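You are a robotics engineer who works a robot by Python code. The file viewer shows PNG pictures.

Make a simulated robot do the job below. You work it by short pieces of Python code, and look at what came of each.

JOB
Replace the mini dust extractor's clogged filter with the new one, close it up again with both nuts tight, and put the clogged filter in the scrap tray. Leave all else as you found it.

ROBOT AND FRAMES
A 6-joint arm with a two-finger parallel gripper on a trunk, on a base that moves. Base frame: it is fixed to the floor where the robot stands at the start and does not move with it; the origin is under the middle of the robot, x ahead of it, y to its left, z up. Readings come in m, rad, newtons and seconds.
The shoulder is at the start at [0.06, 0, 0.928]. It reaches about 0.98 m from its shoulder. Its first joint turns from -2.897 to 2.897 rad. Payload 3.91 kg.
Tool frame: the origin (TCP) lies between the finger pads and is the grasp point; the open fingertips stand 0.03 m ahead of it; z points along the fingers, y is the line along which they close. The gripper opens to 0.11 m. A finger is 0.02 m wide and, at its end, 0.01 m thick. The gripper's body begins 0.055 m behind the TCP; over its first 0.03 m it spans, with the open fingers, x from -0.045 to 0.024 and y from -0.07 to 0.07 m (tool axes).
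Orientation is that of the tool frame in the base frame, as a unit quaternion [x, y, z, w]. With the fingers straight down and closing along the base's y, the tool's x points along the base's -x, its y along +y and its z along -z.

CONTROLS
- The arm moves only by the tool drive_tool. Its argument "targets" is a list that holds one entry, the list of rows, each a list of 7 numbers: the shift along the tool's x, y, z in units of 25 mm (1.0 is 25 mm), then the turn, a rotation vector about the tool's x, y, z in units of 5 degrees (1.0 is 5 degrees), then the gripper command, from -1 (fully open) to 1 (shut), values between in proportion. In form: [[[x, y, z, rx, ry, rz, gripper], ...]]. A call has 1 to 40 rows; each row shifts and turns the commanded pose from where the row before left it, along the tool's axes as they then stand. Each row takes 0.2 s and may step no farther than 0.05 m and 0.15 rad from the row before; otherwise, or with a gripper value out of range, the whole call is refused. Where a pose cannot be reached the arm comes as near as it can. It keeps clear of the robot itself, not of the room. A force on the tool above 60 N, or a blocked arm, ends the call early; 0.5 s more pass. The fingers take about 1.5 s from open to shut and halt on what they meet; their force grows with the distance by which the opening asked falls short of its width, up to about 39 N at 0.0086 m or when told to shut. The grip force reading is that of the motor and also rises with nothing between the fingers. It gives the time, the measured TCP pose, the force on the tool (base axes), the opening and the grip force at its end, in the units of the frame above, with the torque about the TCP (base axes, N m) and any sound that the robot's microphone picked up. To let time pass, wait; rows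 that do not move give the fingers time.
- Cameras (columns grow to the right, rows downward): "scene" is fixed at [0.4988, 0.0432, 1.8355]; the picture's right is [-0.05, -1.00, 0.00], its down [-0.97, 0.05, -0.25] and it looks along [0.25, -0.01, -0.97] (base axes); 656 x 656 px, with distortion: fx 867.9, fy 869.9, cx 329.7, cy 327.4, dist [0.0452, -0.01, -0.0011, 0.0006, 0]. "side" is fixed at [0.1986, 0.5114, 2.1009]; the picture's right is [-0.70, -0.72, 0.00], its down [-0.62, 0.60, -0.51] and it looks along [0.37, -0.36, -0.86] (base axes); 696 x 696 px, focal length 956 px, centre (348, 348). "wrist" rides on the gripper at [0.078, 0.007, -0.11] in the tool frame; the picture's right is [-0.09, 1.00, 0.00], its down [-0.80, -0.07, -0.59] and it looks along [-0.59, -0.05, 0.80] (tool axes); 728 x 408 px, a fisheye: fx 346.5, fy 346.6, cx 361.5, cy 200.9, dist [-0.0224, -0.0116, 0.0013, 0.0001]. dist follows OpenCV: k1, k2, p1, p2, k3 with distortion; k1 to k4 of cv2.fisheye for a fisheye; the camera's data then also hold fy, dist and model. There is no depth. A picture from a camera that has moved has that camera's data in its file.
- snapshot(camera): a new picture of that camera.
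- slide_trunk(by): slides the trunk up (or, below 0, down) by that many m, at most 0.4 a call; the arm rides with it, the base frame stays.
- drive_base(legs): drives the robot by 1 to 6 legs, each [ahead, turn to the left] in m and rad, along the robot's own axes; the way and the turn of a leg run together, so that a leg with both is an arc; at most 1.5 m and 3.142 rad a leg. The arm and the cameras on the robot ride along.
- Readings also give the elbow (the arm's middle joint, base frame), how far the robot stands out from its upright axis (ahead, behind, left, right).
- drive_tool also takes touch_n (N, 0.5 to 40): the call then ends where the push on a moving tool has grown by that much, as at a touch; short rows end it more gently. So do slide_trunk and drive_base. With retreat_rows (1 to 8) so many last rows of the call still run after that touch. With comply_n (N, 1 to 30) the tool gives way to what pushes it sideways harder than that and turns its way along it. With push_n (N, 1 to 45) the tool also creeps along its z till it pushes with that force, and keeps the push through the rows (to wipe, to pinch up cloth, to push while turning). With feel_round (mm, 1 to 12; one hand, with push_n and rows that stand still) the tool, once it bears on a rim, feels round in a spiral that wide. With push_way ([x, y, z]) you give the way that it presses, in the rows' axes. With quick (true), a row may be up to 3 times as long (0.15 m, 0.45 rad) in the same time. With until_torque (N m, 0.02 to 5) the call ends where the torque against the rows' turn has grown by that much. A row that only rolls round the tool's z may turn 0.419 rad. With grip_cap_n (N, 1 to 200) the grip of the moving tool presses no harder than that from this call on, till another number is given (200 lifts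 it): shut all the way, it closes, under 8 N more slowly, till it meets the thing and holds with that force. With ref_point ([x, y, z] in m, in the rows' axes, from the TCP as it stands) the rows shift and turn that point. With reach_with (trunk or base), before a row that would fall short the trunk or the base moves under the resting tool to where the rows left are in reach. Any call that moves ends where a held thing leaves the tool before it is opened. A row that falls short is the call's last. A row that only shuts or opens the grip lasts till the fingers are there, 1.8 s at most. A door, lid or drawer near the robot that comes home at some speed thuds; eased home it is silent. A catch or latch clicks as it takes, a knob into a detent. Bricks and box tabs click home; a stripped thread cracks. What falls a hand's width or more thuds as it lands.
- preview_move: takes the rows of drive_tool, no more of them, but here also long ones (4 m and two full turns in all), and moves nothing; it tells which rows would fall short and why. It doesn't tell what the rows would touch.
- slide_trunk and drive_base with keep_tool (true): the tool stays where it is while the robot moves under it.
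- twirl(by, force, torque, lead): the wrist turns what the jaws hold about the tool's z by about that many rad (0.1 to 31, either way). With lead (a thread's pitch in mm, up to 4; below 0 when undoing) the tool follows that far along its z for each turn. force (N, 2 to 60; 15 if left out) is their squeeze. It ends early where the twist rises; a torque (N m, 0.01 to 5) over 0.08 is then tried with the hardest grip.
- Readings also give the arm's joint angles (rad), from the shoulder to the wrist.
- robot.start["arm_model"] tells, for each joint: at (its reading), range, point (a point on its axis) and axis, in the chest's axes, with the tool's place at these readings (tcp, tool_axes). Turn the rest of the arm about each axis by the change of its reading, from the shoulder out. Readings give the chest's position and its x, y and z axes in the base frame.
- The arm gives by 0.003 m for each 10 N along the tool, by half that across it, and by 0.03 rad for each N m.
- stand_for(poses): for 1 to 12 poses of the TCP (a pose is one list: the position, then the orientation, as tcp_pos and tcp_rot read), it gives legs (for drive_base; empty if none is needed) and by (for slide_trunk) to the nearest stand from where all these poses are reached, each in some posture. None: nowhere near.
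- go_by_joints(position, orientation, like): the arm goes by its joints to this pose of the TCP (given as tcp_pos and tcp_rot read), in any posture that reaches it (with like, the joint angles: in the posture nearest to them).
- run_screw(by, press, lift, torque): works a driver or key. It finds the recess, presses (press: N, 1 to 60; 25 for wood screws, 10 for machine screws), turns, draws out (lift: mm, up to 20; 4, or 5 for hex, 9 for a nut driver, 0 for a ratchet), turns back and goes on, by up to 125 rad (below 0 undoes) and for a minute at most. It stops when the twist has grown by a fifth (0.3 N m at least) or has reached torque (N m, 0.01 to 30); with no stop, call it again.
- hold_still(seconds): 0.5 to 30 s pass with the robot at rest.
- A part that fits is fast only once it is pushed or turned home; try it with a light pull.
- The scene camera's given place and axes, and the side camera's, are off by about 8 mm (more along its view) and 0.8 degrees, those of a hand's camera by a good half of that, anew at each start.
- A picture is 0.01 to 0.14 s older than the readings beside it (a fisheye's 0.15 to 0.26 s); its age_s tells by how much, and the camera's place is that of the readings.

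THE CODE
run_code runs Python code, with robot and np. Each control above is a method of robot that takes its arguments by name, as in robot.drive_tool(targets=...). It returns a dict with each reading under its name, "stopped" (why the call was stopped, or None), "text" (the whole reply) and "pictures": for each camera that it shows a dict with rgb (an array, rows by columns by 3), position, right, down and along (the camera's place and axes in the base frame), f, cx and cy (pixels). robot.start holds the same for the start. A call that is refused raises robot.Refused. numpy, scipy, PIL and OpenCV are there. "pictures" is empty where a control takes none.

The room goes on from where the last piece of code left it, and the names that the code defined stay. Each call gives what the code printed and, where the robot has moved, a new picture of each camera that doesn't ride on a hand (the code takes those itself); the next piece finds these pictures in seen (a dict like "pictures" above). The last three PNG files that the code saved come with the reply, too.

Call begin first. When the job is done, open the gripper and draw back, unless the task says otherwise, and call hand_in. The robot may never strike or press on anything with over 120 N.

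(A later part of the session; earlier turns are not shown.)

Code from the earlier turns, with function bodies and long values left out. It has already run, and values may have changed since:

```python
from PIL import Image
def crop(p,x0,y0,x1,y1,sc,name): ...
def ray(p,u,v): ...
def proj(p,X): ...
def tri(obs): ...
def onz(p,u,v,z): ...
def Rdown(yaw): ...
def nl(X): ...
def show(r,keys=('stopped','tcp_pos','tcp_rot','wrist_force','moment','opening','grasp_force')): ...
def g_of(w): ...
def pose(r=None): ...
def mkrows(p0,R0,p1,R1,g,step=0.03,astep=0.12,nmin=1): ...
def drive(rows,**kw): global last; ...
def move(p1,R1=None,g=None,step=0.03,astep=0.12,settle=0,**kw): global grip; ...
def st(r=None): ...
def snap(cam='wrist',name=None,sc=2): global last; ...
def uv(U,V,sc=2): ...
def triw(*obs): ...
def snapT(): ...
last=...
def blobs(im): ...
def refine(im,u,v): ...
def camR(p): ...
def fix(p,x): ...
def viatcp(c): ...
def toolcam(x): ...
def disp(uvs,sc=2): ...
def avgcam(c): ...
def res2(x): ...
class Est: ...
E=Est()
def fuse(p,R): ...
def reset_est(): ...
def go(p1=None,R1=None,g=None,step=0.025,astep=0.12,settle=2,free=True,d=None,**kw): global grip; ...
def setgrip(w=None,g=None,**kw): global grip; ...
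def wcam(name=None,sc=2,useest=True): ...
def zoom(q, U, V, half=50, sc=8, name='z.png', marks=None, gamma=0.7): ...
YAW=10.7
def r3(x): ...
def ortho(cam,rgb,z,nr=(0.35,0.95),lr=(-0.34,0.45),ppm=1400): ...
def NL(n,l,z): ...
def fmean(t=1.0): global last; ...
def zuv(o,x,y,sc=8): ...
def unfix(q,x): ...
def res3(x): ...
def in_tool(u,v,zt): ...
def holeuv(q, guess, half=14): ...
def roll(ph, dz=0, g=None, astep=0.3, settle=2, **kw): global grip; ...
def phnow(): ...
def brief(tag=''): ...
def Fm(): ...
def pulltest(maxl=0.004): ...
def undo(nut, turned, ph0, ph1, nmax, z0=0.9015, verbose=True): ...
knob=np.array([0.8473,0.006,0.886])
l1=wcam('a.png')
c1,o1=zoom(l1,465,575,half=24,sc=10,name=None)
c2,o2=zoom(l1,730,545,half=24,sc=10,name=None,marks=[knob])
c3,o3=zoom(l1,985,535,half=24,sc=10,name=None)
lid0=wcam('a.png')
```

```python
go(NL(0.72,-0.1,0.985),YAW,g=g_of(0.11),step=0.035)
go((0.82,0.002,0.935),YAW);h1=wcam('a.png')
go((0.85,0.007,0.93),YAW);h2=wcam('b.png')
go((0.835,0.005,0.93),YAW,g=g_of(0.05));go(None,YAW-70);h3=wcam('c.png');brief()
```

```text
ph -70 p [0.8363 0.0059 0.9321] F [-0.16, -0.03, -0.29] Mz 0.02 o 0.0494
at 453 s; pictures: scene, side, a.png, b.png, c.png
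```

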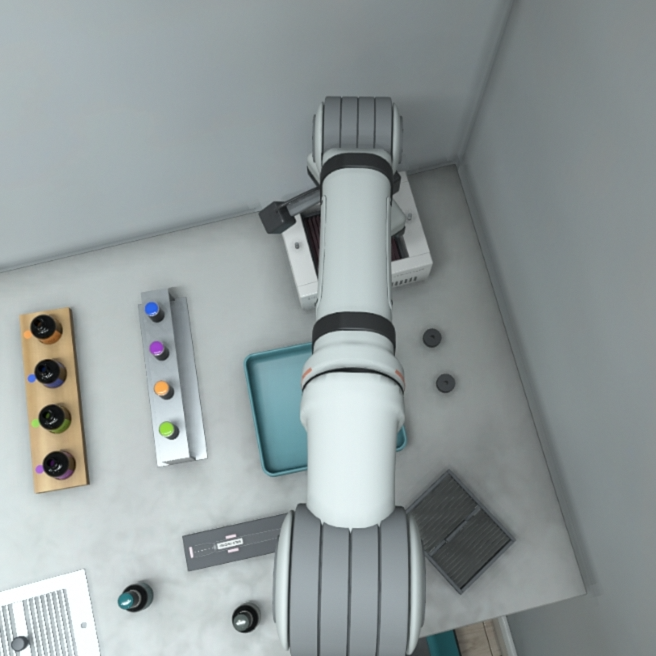

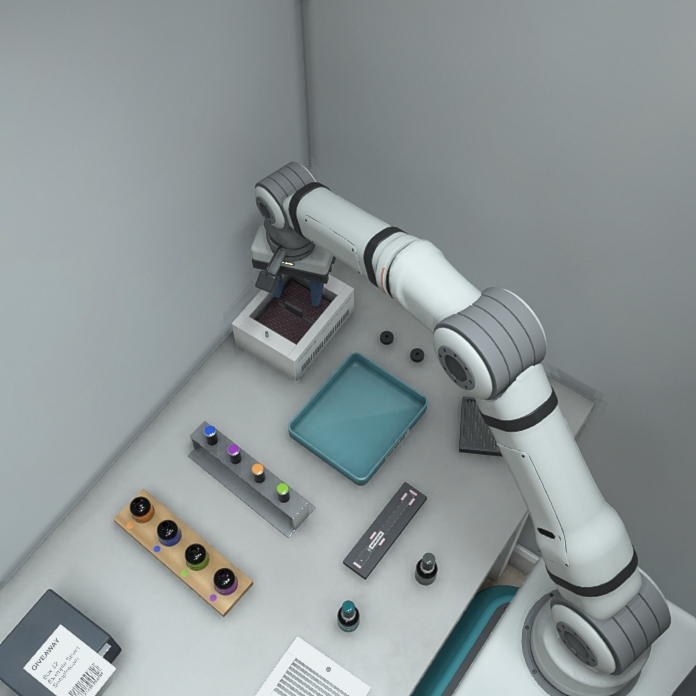

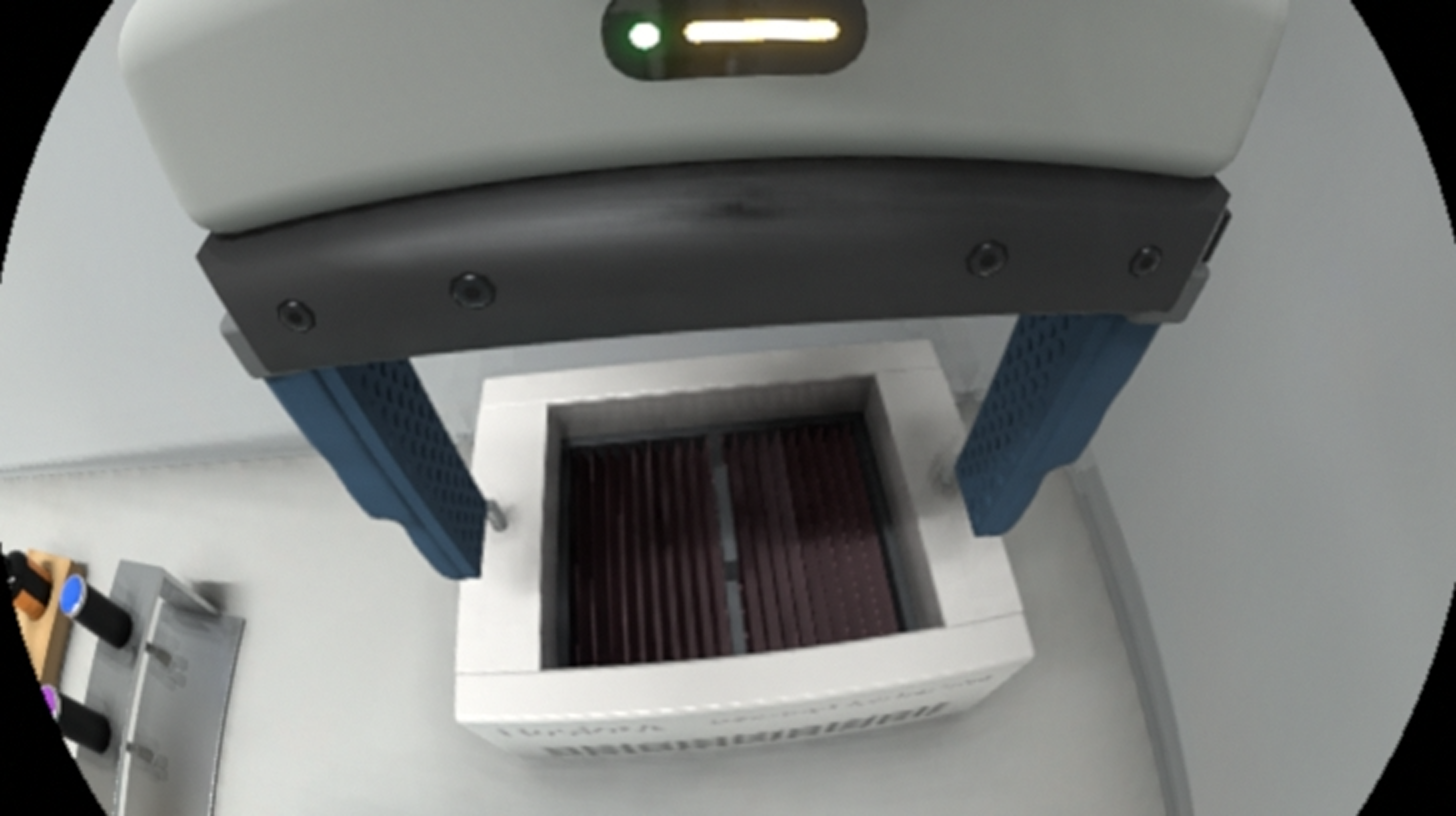

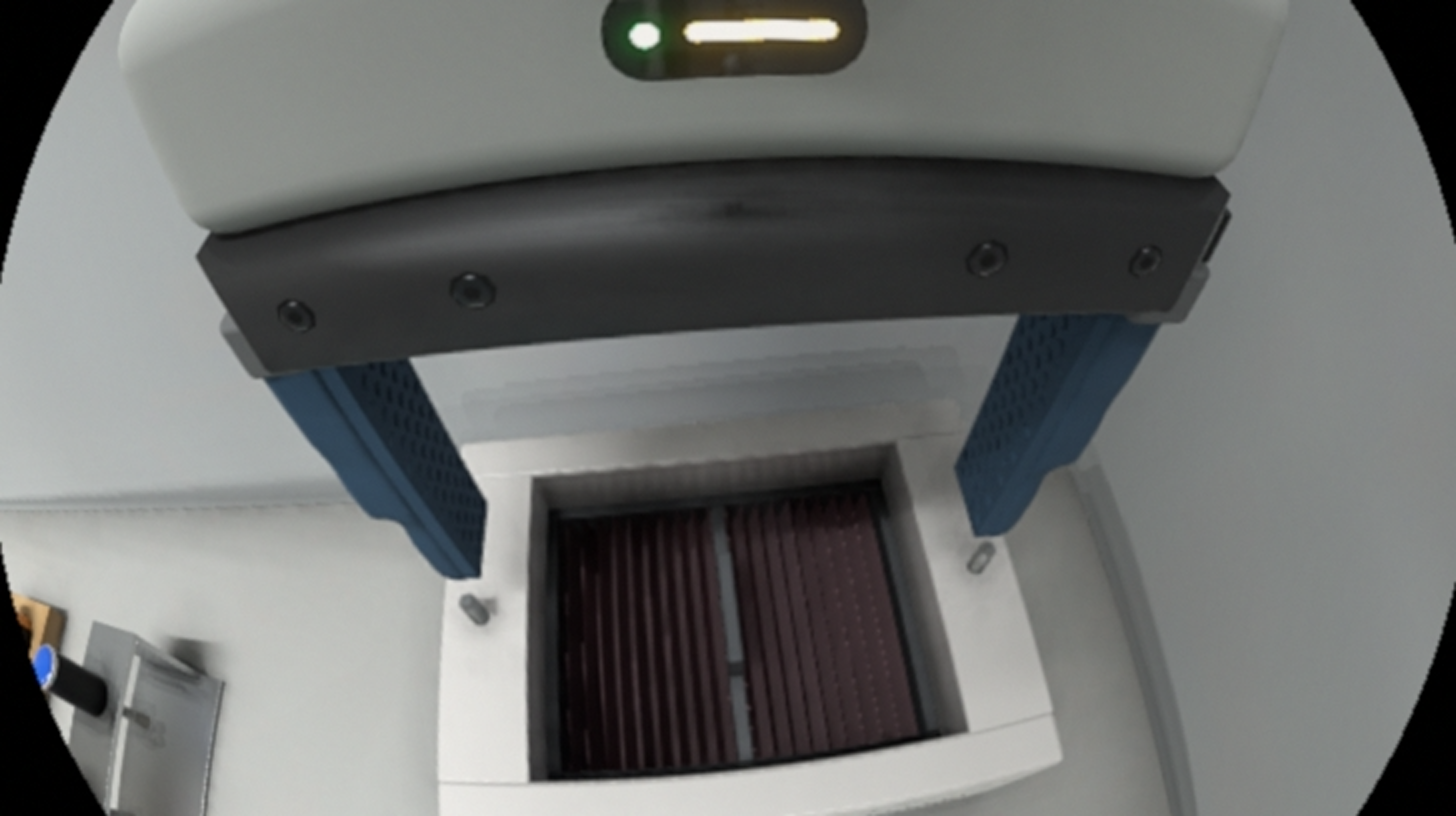

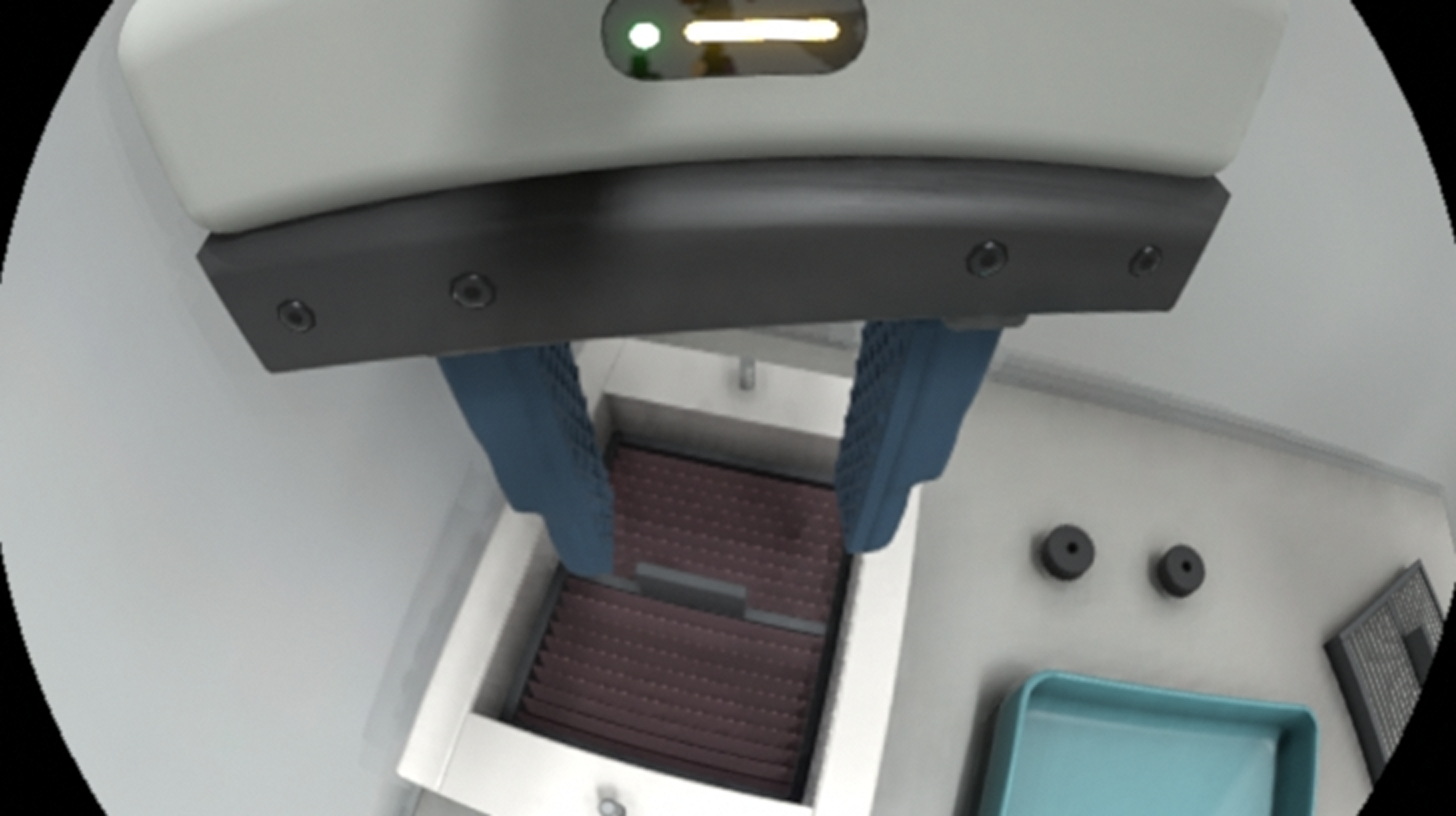

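```python
def pr(nm,*o):
    X,e=triw(*o);print(nm,X,nl(X),e);return X
cBL=pr('pBL',(h1,547,405),(h2,531,477))
cBR=pr('pBR',(h1,875,375),(h2,896,442),(h3,607,394))
cFL=pr('pFL',(h1,540,670),(h2,528,782),(h3,813,806))
cFR=pr('pFR',(h1,945,627),(h2,969,733))
print('pBL',nl(onz(h3,*uv(469,712),0.8655)))
for h,cs in ((h1,[(547,405),(875,375),(540,670),(945,627)]),(h2,[(531,477),(896,442),(528,782),(969,733)])):
    X=np.array([onz(h,*uv(*c),0.8655) for c in cs]);print(np.array([nl(x) for x in X]),X.mean(0))
pr('tab top front',(h1,730,561),(h2,736,661),(h3,745,590))
pr('tab bottom front',(h1,732,581),(h2,738,676),(h3,744,618))
pr('tab top back',(h1,720,464),(h3,640,566))
pr('filter BR',(h1,864,412),(h2,882,480),(h3,617,432))
pr('studL top',(h2,467,600),(h3,608,806),(h1,491,506))
pr('studR base',(h2,976,566),(h3,746,386),(h1,945,481))
zoom(h3,690,590,half=50,sc=8,name='a.png');zoom(h2,730,610,half=70,sc=6,name='b.png',gamma=0.5);
```

```text
pBL [0.8734 0.0648 0.8725] [ 0.8706 -0.0954  0.8725] [0.0002, 0.0002]
pBR [ 0.9009 -0.0385  0.8641] [ 0.8788 -0.202   0.8641] [0.0011, 0.0005, 0.0014]
pFL [0.7918 0.0493 0.8654] [ 0.7875 -0.0958  0.8654] [0.0006, 0.0008, 0.0003]
pFR [ 0.8121 -0.0549  0.8718] [ 0.7885 -0.202   0.8718] [0.0002, 0.0002]
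pBL [ 0.8764 -0.0928  0.8655]
[[ 0.8762 -0.0936  0.8655]
 [ 0.879  -0.2022  0.8655]
 [ 0.788  -0.0963  0.8655]
 [ 0.7904 -0.2044  0.8655]] [0.8466 0.0053 0.8655]
[[ 0.8752 -0.0931  0.8655]
 [ 0.8781 -0.2021  0.8655]
 [ 0.7868 -0.0956  0.8655]
 [ 0.7893 -0.204   0.8655]] [0.8455 0.0055 0.8655]
tab top front [0.8314 0.0029 0.8621] [ 0.818  -0.1486  0.8621] [0.0003, 0.0007, 0.0003]
tab bottom front [0.8323 0.003  0.8432] [ 0.8189 -0.1487  0.8432] [0.0014, 0.0006, 0.0013]
tab top back [0.8606 0.0095 0.8653] [ 0.8479 -0.1475  0.8653] [0.0012, 0.0012]
filter BR [ 0.8993 -0.0374  0.8454] [ 0.8774 -0.2006  0.8454] [0.0013, 0.0005, 0.0013]
studL top [0.8331 0.0707 0.8773] [ 0.832  -0.0823  0.8773] [0.0007, 0.0002, 0.0007]
studR base [ 0.8612 -0.06    0.8643] [ 0.8358 -0.216   0.8643] [0.0009, 0.0007, 0.0009]
at 453 s; pictures: a.png, b.png
```

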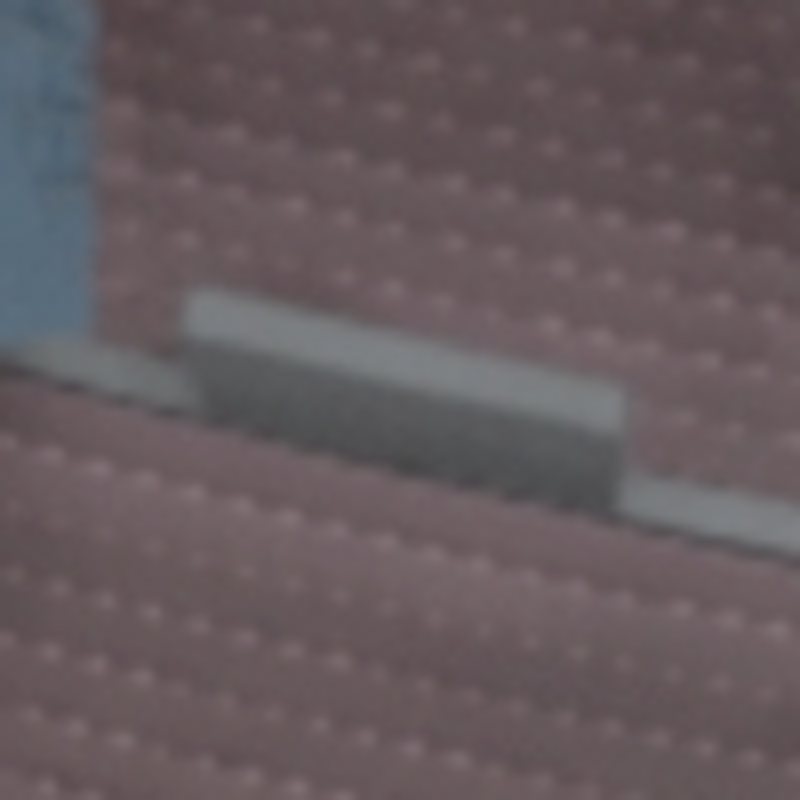

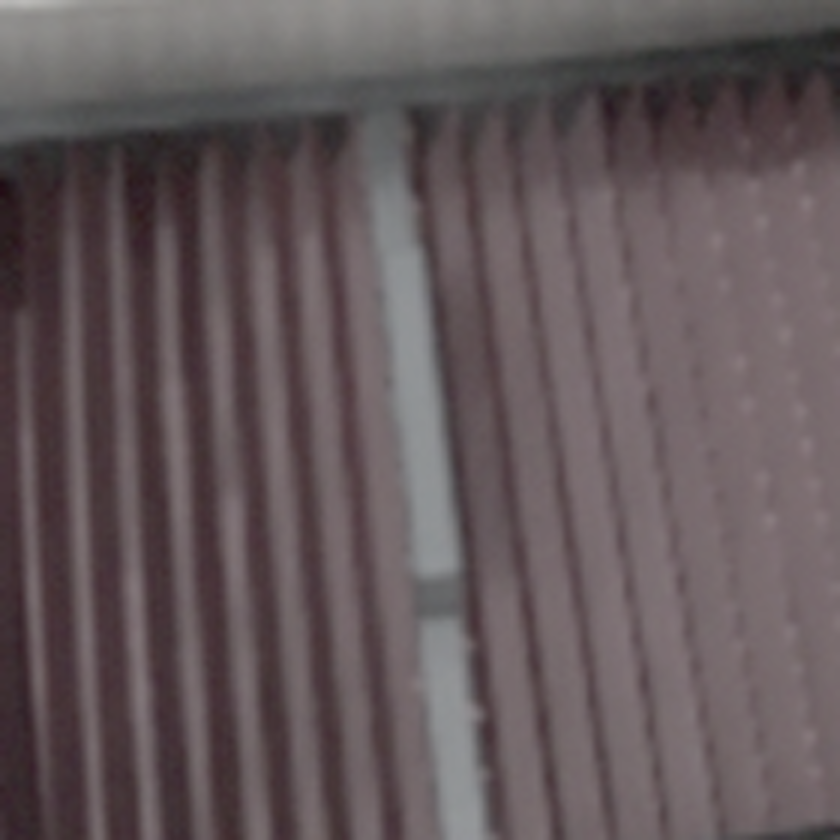

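```python
HY=11.9
pk=np.array([0.8462,0.0057,0])
go(pk+[0,0,0.93],HY,g=g_of(0.02))
go(pk+[0,0,0.90],HY,step=0.005,touch_n=3);brief()
q=wcam();c0,_=zoom(q,730,510,half=60,sc=5,name=None)
go(pk+[0,0,0.872],HY,step=0.001,touch_n=2.5,settle=0);brief()
q=wcam(useest=False);print(q['tcp']);zfilt=(q['tcp'][2]+last['tcp_pos'][2])/2
go(pk+[0,0,zfilt+0.003],HY);brief()
q=wcam('b.png');c1,_=zoom(q,730,510,half=60,sc=5,name=None)
Image.fromarray(np.hstack([c0,c1])).save('a.png')
```

```text
ph 1 p [0.8475 0.0058 0.901 ] F [-0.04, 0.03, 0.2] Mz 0.0 o 0.0203  
STOP: stopped in row 27: the force on the tool changed by as much as was asked; the commanded pose now lies on the row's line, as far along as the tool got
 ph 1 p [0.8469 0.0072 0.878 ] F [1.0, -0.2, 2.0] Mz 0.01 o 0.0203 stopped in row 27: the force on the tool changed by as much as was asked; the commanded pose now lies on the row's line, as far along as the tool got 
[0.847  0.0066 0.8782]
 ph 1 p [0.846  0.0055 0.8806] F [-0.17, 0.67, 0.2] Mz -0.01 o 0.0203
at 464 s; pictures: scene, side, b.png, a.png
```

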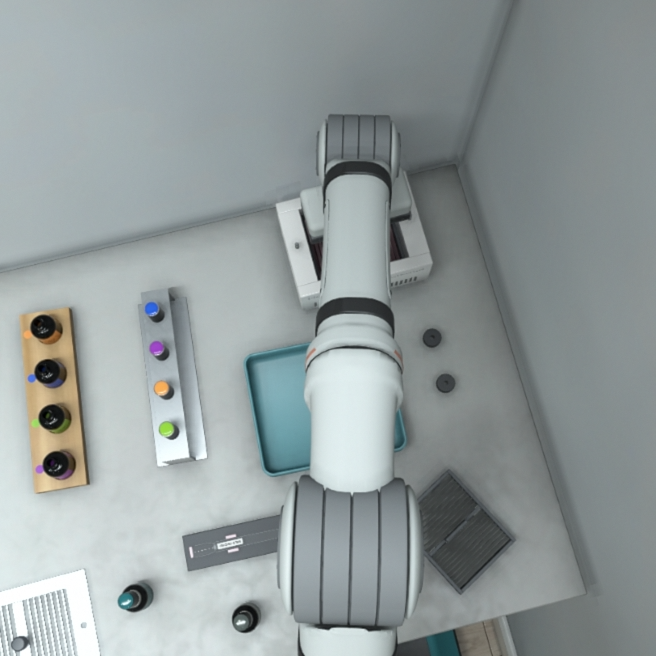

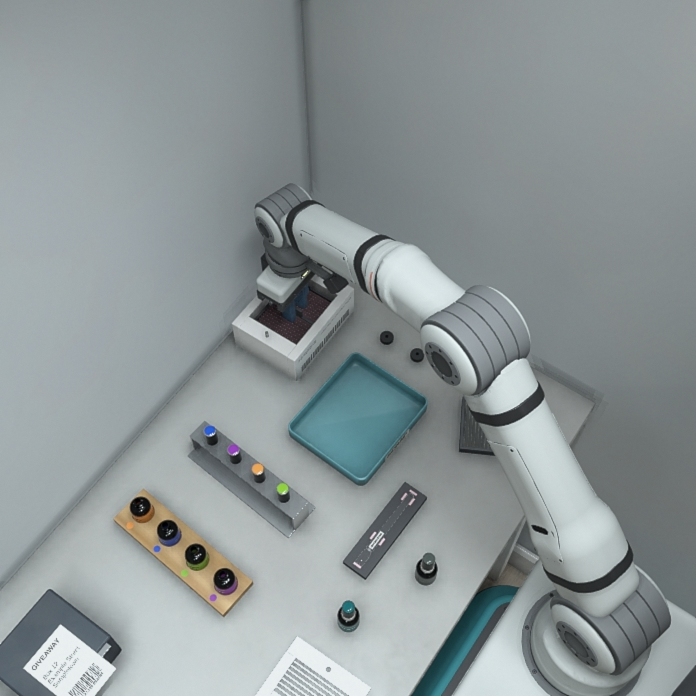

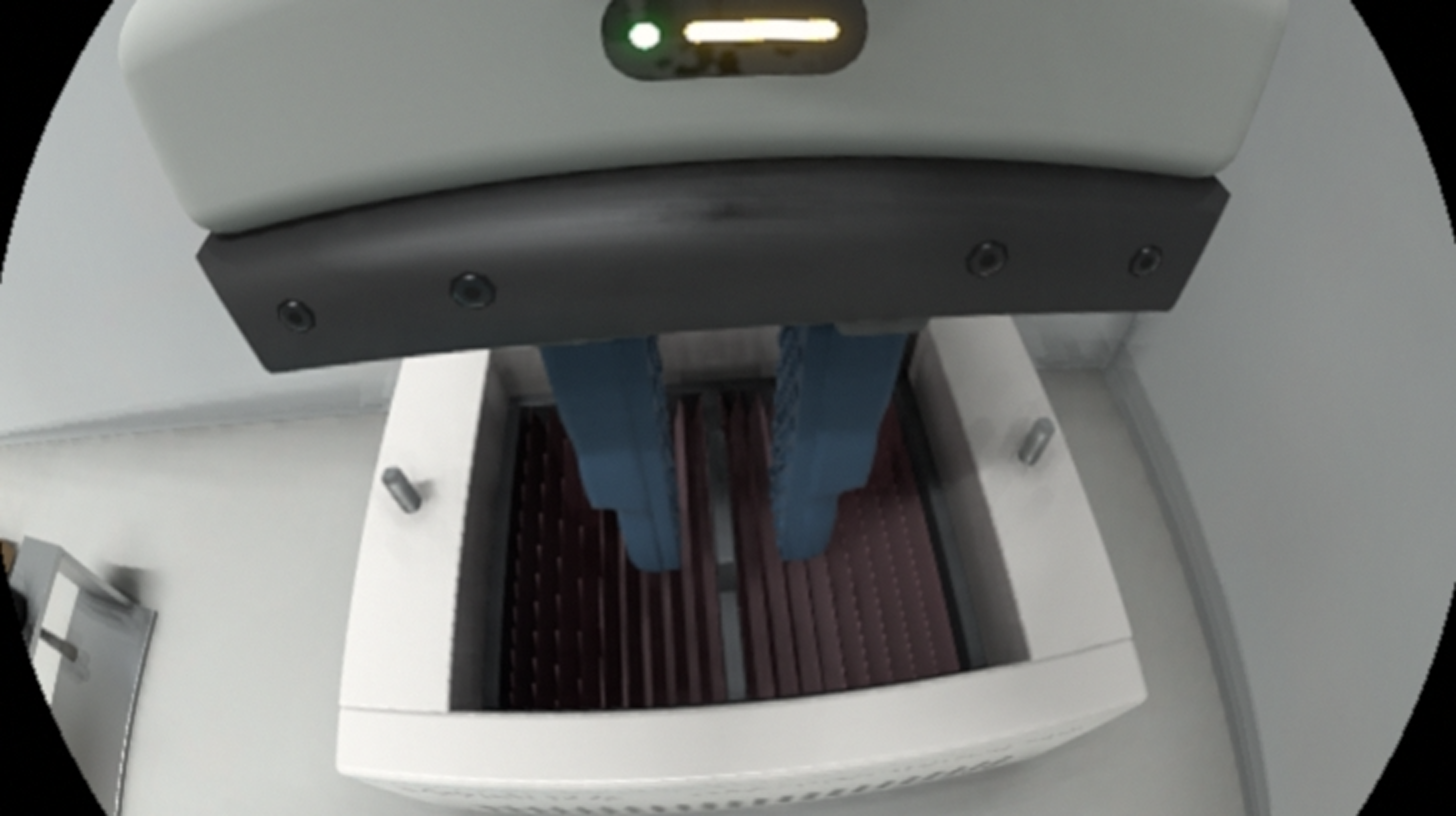

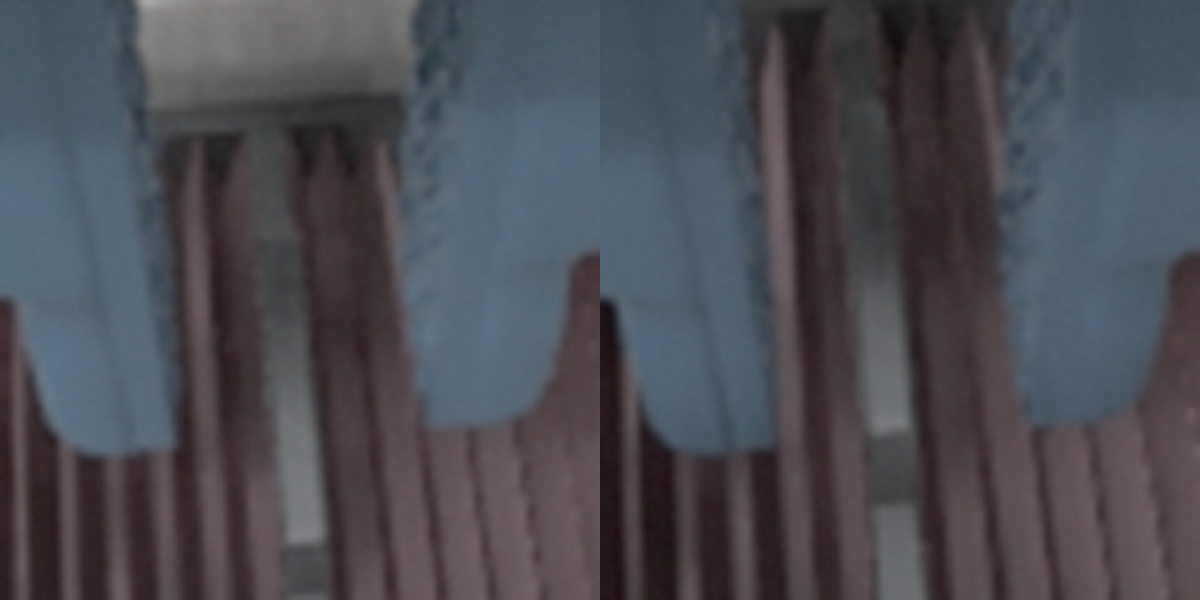

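```python
go(d=[0,0.0005,0])
setgrip(g=1,grip_cap_n=25);brief()
old0=wcam('a.png');print(old0['tcp'])
for i in range(9):
    f=Fm();d=np.clip(f[:2]*0.00012,-0.0005,0.0005)
    go(d=[d[0],d[1],0.005],step=0.00125,free=False,settle=3);brief()
    if Fm()[2]<-4 or last['stopped']: break
old1=wcam('b.png')
```

```text
ph 1 p [0.846  0.0057 0.8811] F [0.08, -0.04, 0.3] Mz 0.0 o 0.003  
[0.8457 0.0057 0.8809]
 ph 1 p [0.8476 0.0074 0.8853] F [-0.13, 0.01, 0.01] Mz -0.01 o 0.003  
 ph 1 p [0.847  0.0061 0.8906] F [-0.02, -0.04, -0.81] Mz 0.04 o 0.003  
 ph 1 p [0.8462 0.0054 0.8958] F [-0.28, -0.43, -0.18] Mz 0.05 o 0.003  
 ph 1 p [0.8471 0.0062 0.9015] F [0.26, 0.39, -0.31] Mz 0.02 o 0.003  
 ph 1 p [0.8463 0.0055 0.9055] F [-0.13, 0.08, -0.31] Mz -0.02 o 0.003  
 ph 1 p [0.8463 0.0039 0.9114] F [0.03, 0.37, 0.01] Mz 0.0 o 0.003  
 ph 1 p [0.8465 0.0061 0.9155] F [0.0, 0.15, -0.38] Mz -0.03 o 0.003  
 ph 1 p [0.847  0.0061 0.9216] F [-0.45, -0.13, -0.39] Mz 0.01 o 0.003  
 ph 1 p [0.8456 0.0054 0.9257] F [-0.28, 0.25, -0.19] Mz -0.01 o 0.003
at 482 s; pictures: scene, side, a.png, b.png
```

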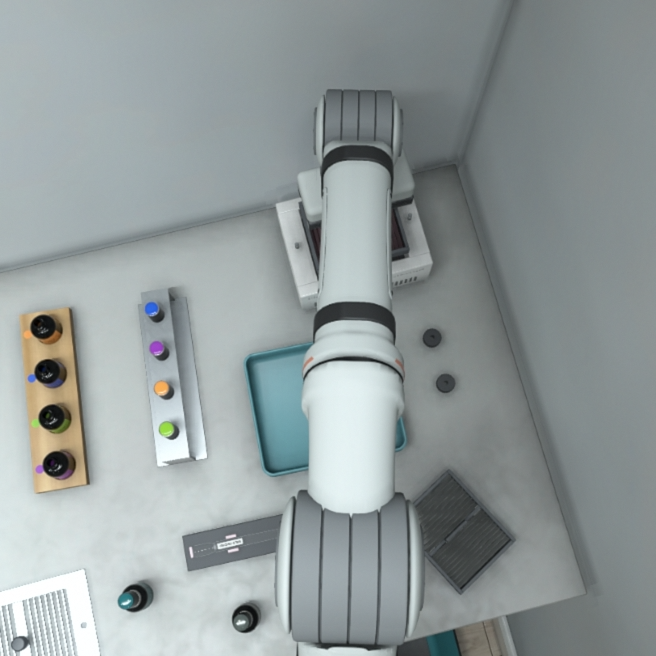

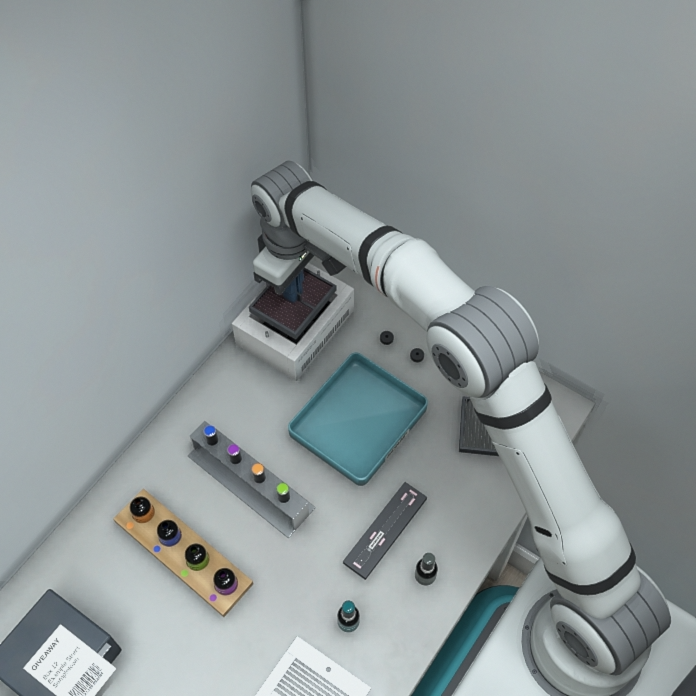

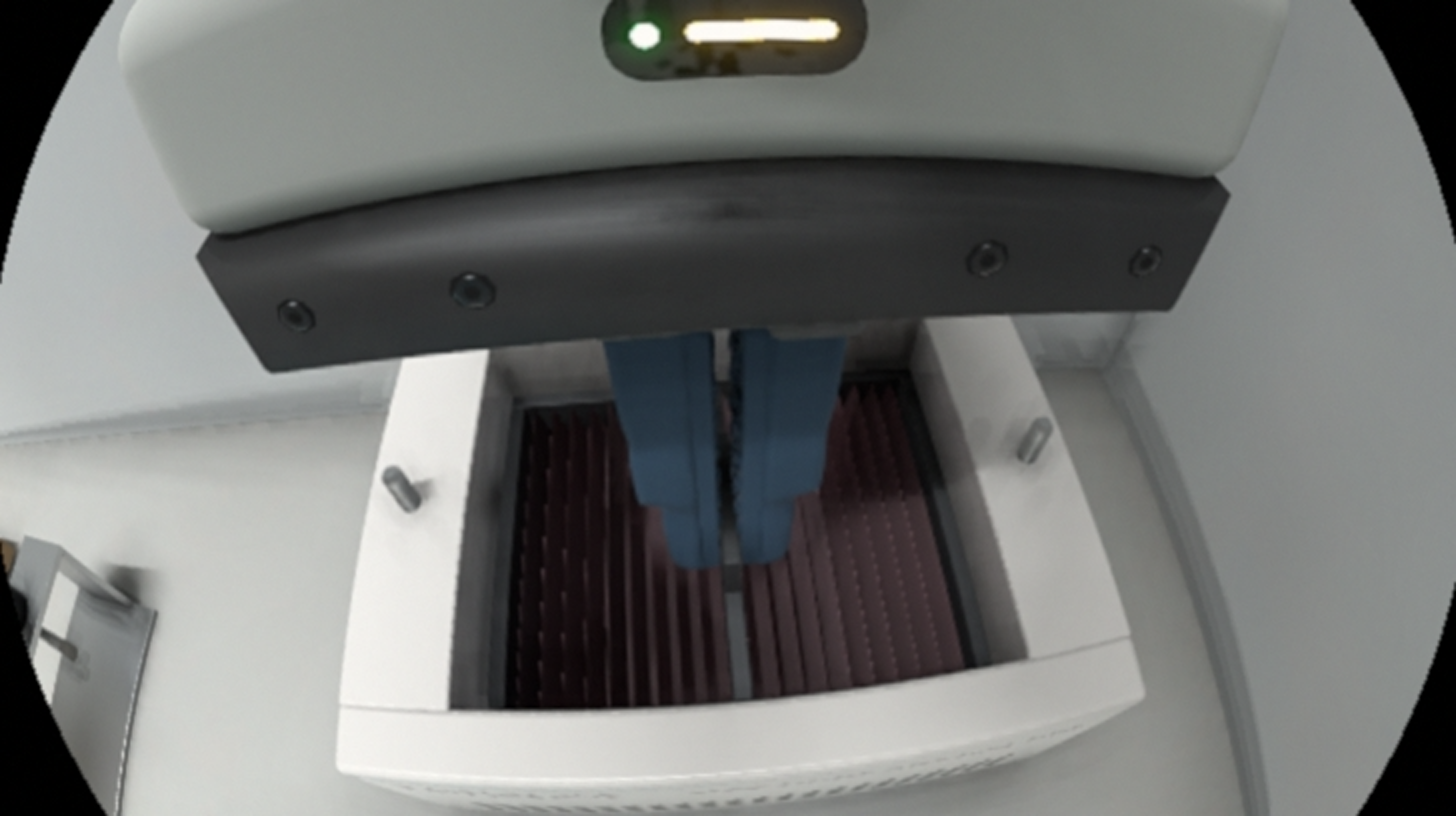

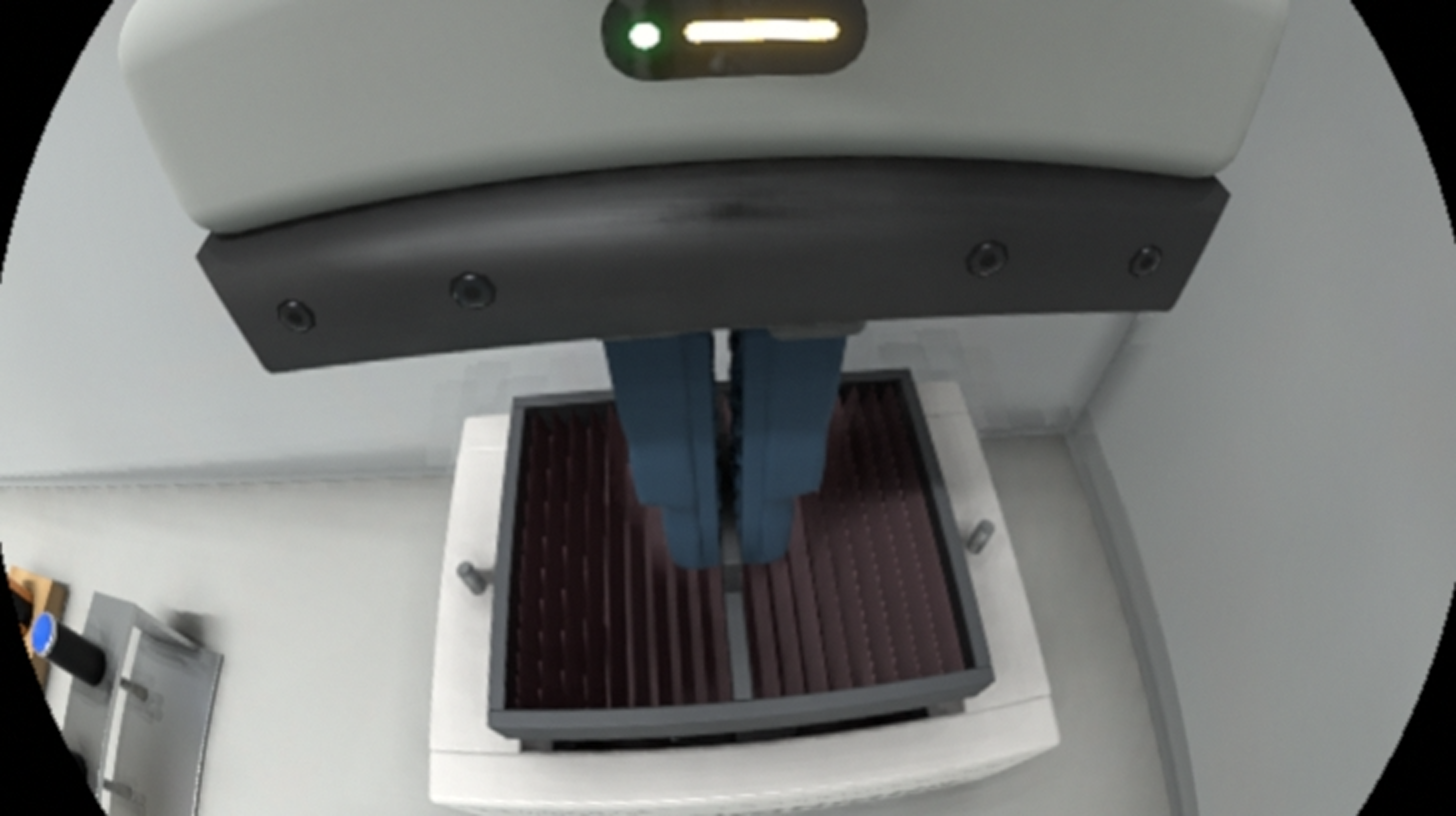

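```python
go(d=[0,0,0.025],step=0.008)
tr=NL(0.659,-0.072,0)
go(tr+[0,0,0.95],9,step=0.02);go(tr+[0,0,0.885],9,step=0.01,touch_n=3);brief()
q=wcam('a.png')
go(tr+[0,0,0.862],9,step=0.004,touch_n=3);brief()
go(tr+[0,0,0.84],9,step=0.001,touch_n=2.5,settle=0);brief()
q=wcam(useest=False);print(q['tcp'])
if last['stopped'] and last['tcp_pos'][2]<0.858:
    setgrip(0.02);go(d=[0,0,0.025],step=0.005);go(d=[0,0,0.05],g=g_of(0.05));brief()
    q=wcam('b.png')
```

```text
ph -1 p [0.6605 0.0493 0.8821] F [-0.01, 0.52, -0.08] Mz 0.02 o 0.003  
 ph -2 p [0.6614 0.0488 0.8621] F [-0.19, 0.12, -0.39] Mz 0.01 o 0.003  
STOP: stopped in row 14: the force on the tool changed by as much as was asked; the commanded pose now lies on the row's line, as far along as the tool got
 ph -2 p [0.6614 0.0497 0.851 ] F [0.1, -0.5, 1.4] Mz -0.01 o 0.003 stopped in row 14: the force on the tool changed by as much as was asked; the commanded pose now lies on the row's line, as far along as the tool got 
[0.661  0.0491 0.8509]
 ph -2 p [0.661  0.0492 0.9255] F [-0.23, 0.09, 0.36] Mz -0.02 o 0.0499
at 498 s; pictures: scene, side, a.png, b.png
```

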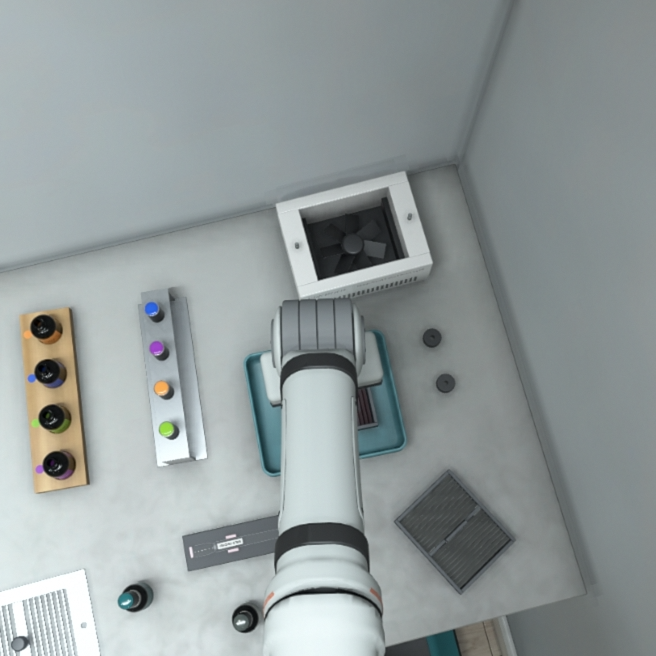

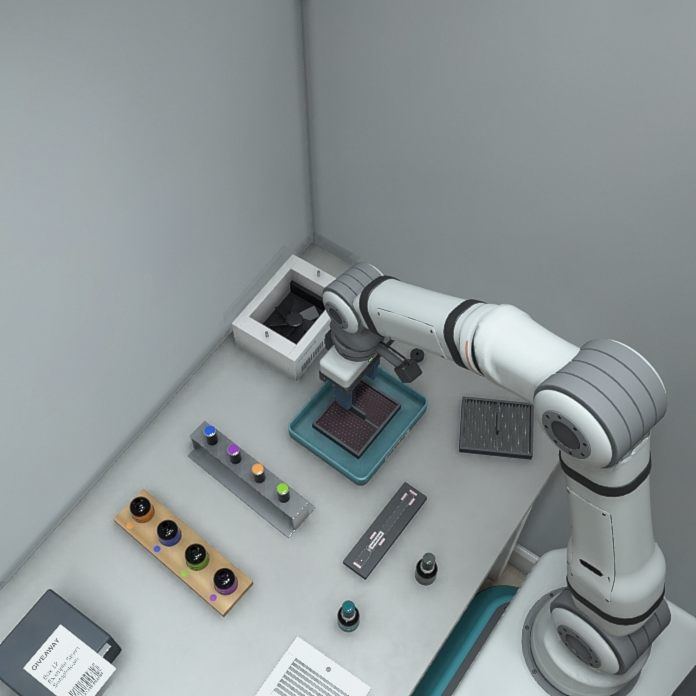

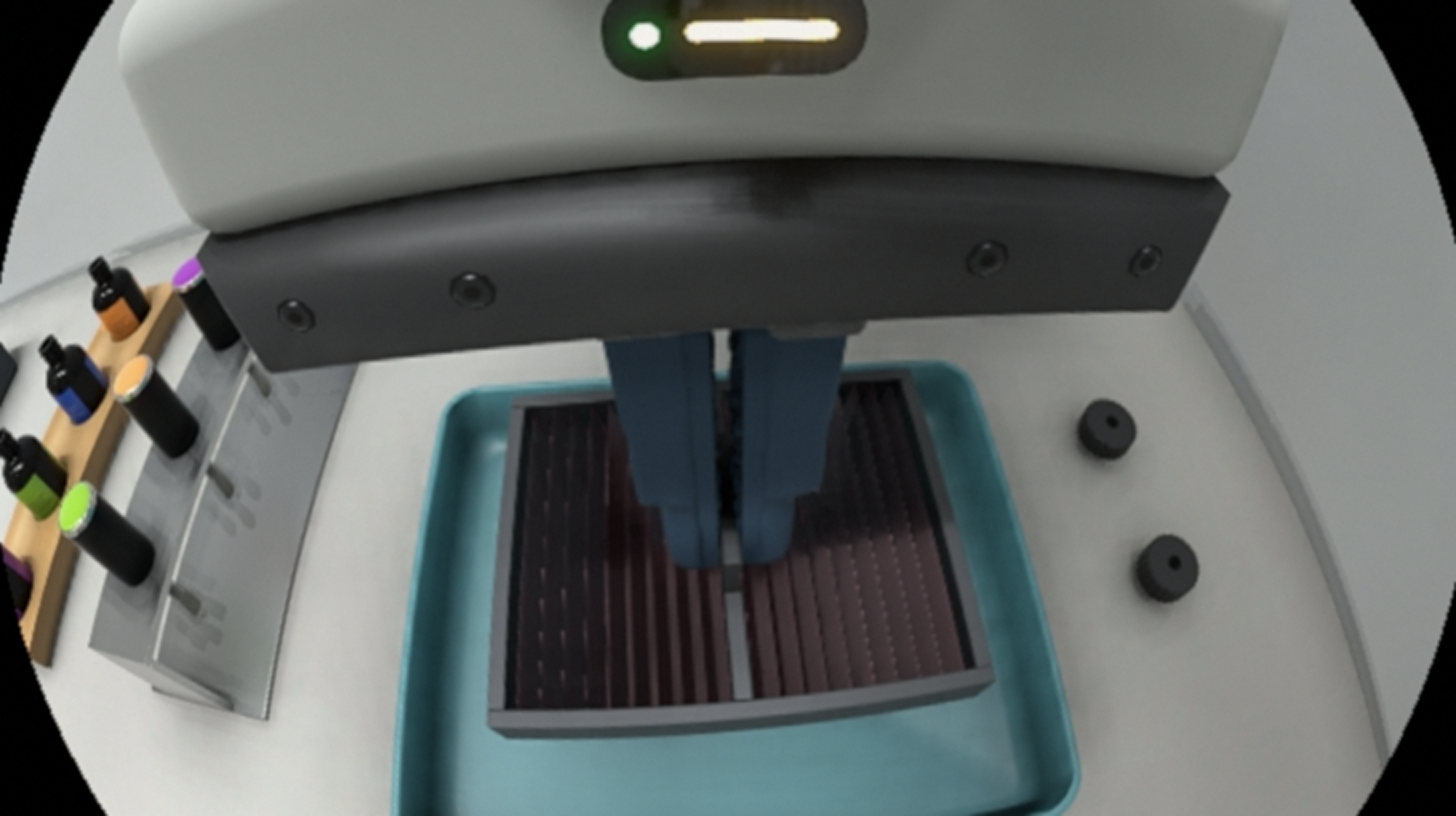

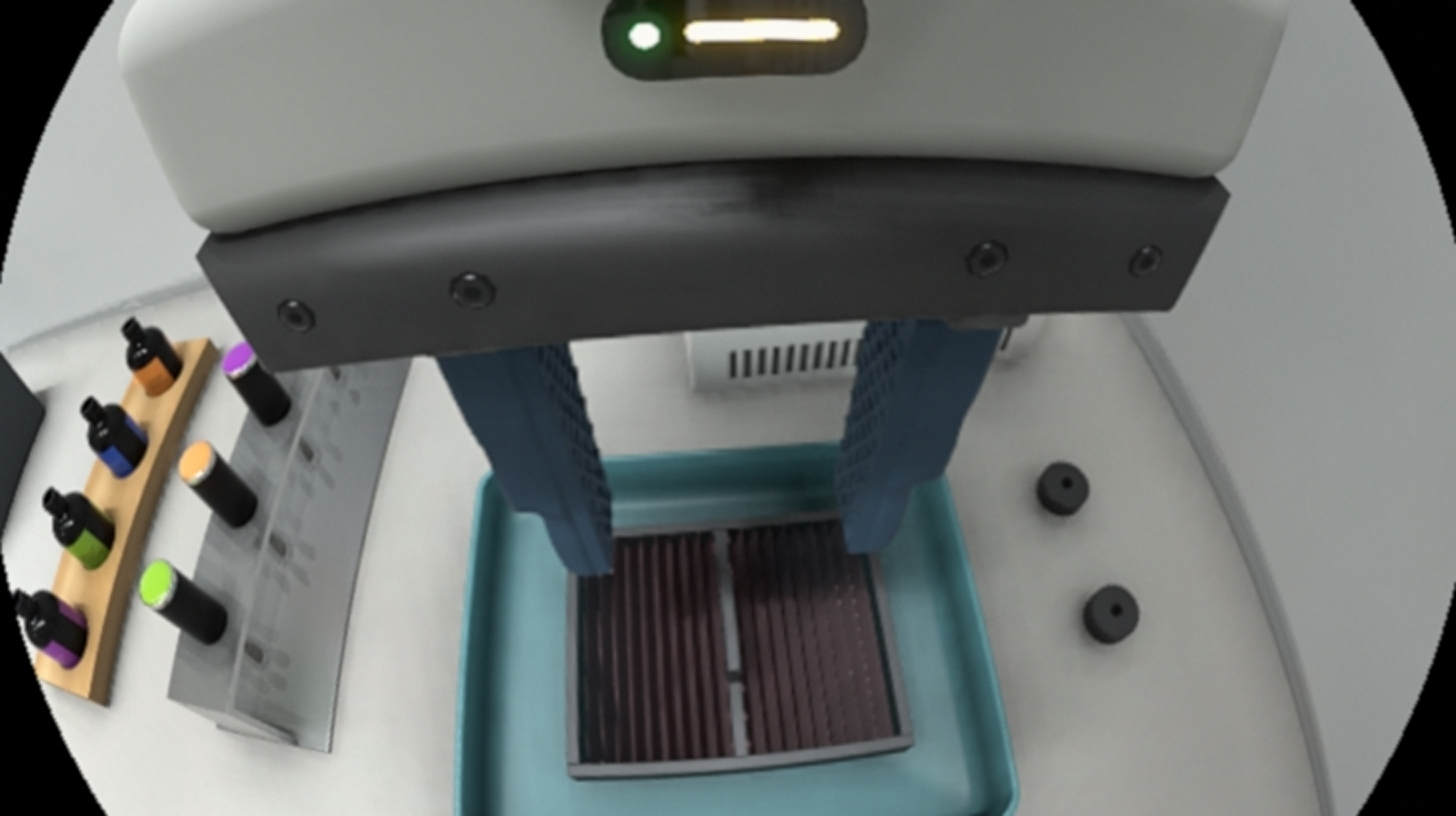

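```python
go((0.80,0.0,0.95),HY,g=g_of(0.11));go((0.85,0.006,0.93),HY);e1=wcam('a.png')
go((0.74,-0.01,0.95),HY,g=g_of(0.05))
nf=NL(0.477,-0.181,0)
go(nf+[0.01,0.02,0.93],YAW-30);go(nf+[0,0,0.90],YAW-66);brief()
n1=wcam('b.png')
go(nf+[0,0,0.90]+E.R.apply([-0.025,0,0]),YAW-66)
n2=wcam('c.png')
```

```text
ph -66 p [ 0.5017 -0.091   0.9012] F [0.29, -0.31, -0.05] Mz 0.03 o 0.0499
at 508 s; pictures: scene, side, a.png, b.png, c.png
```

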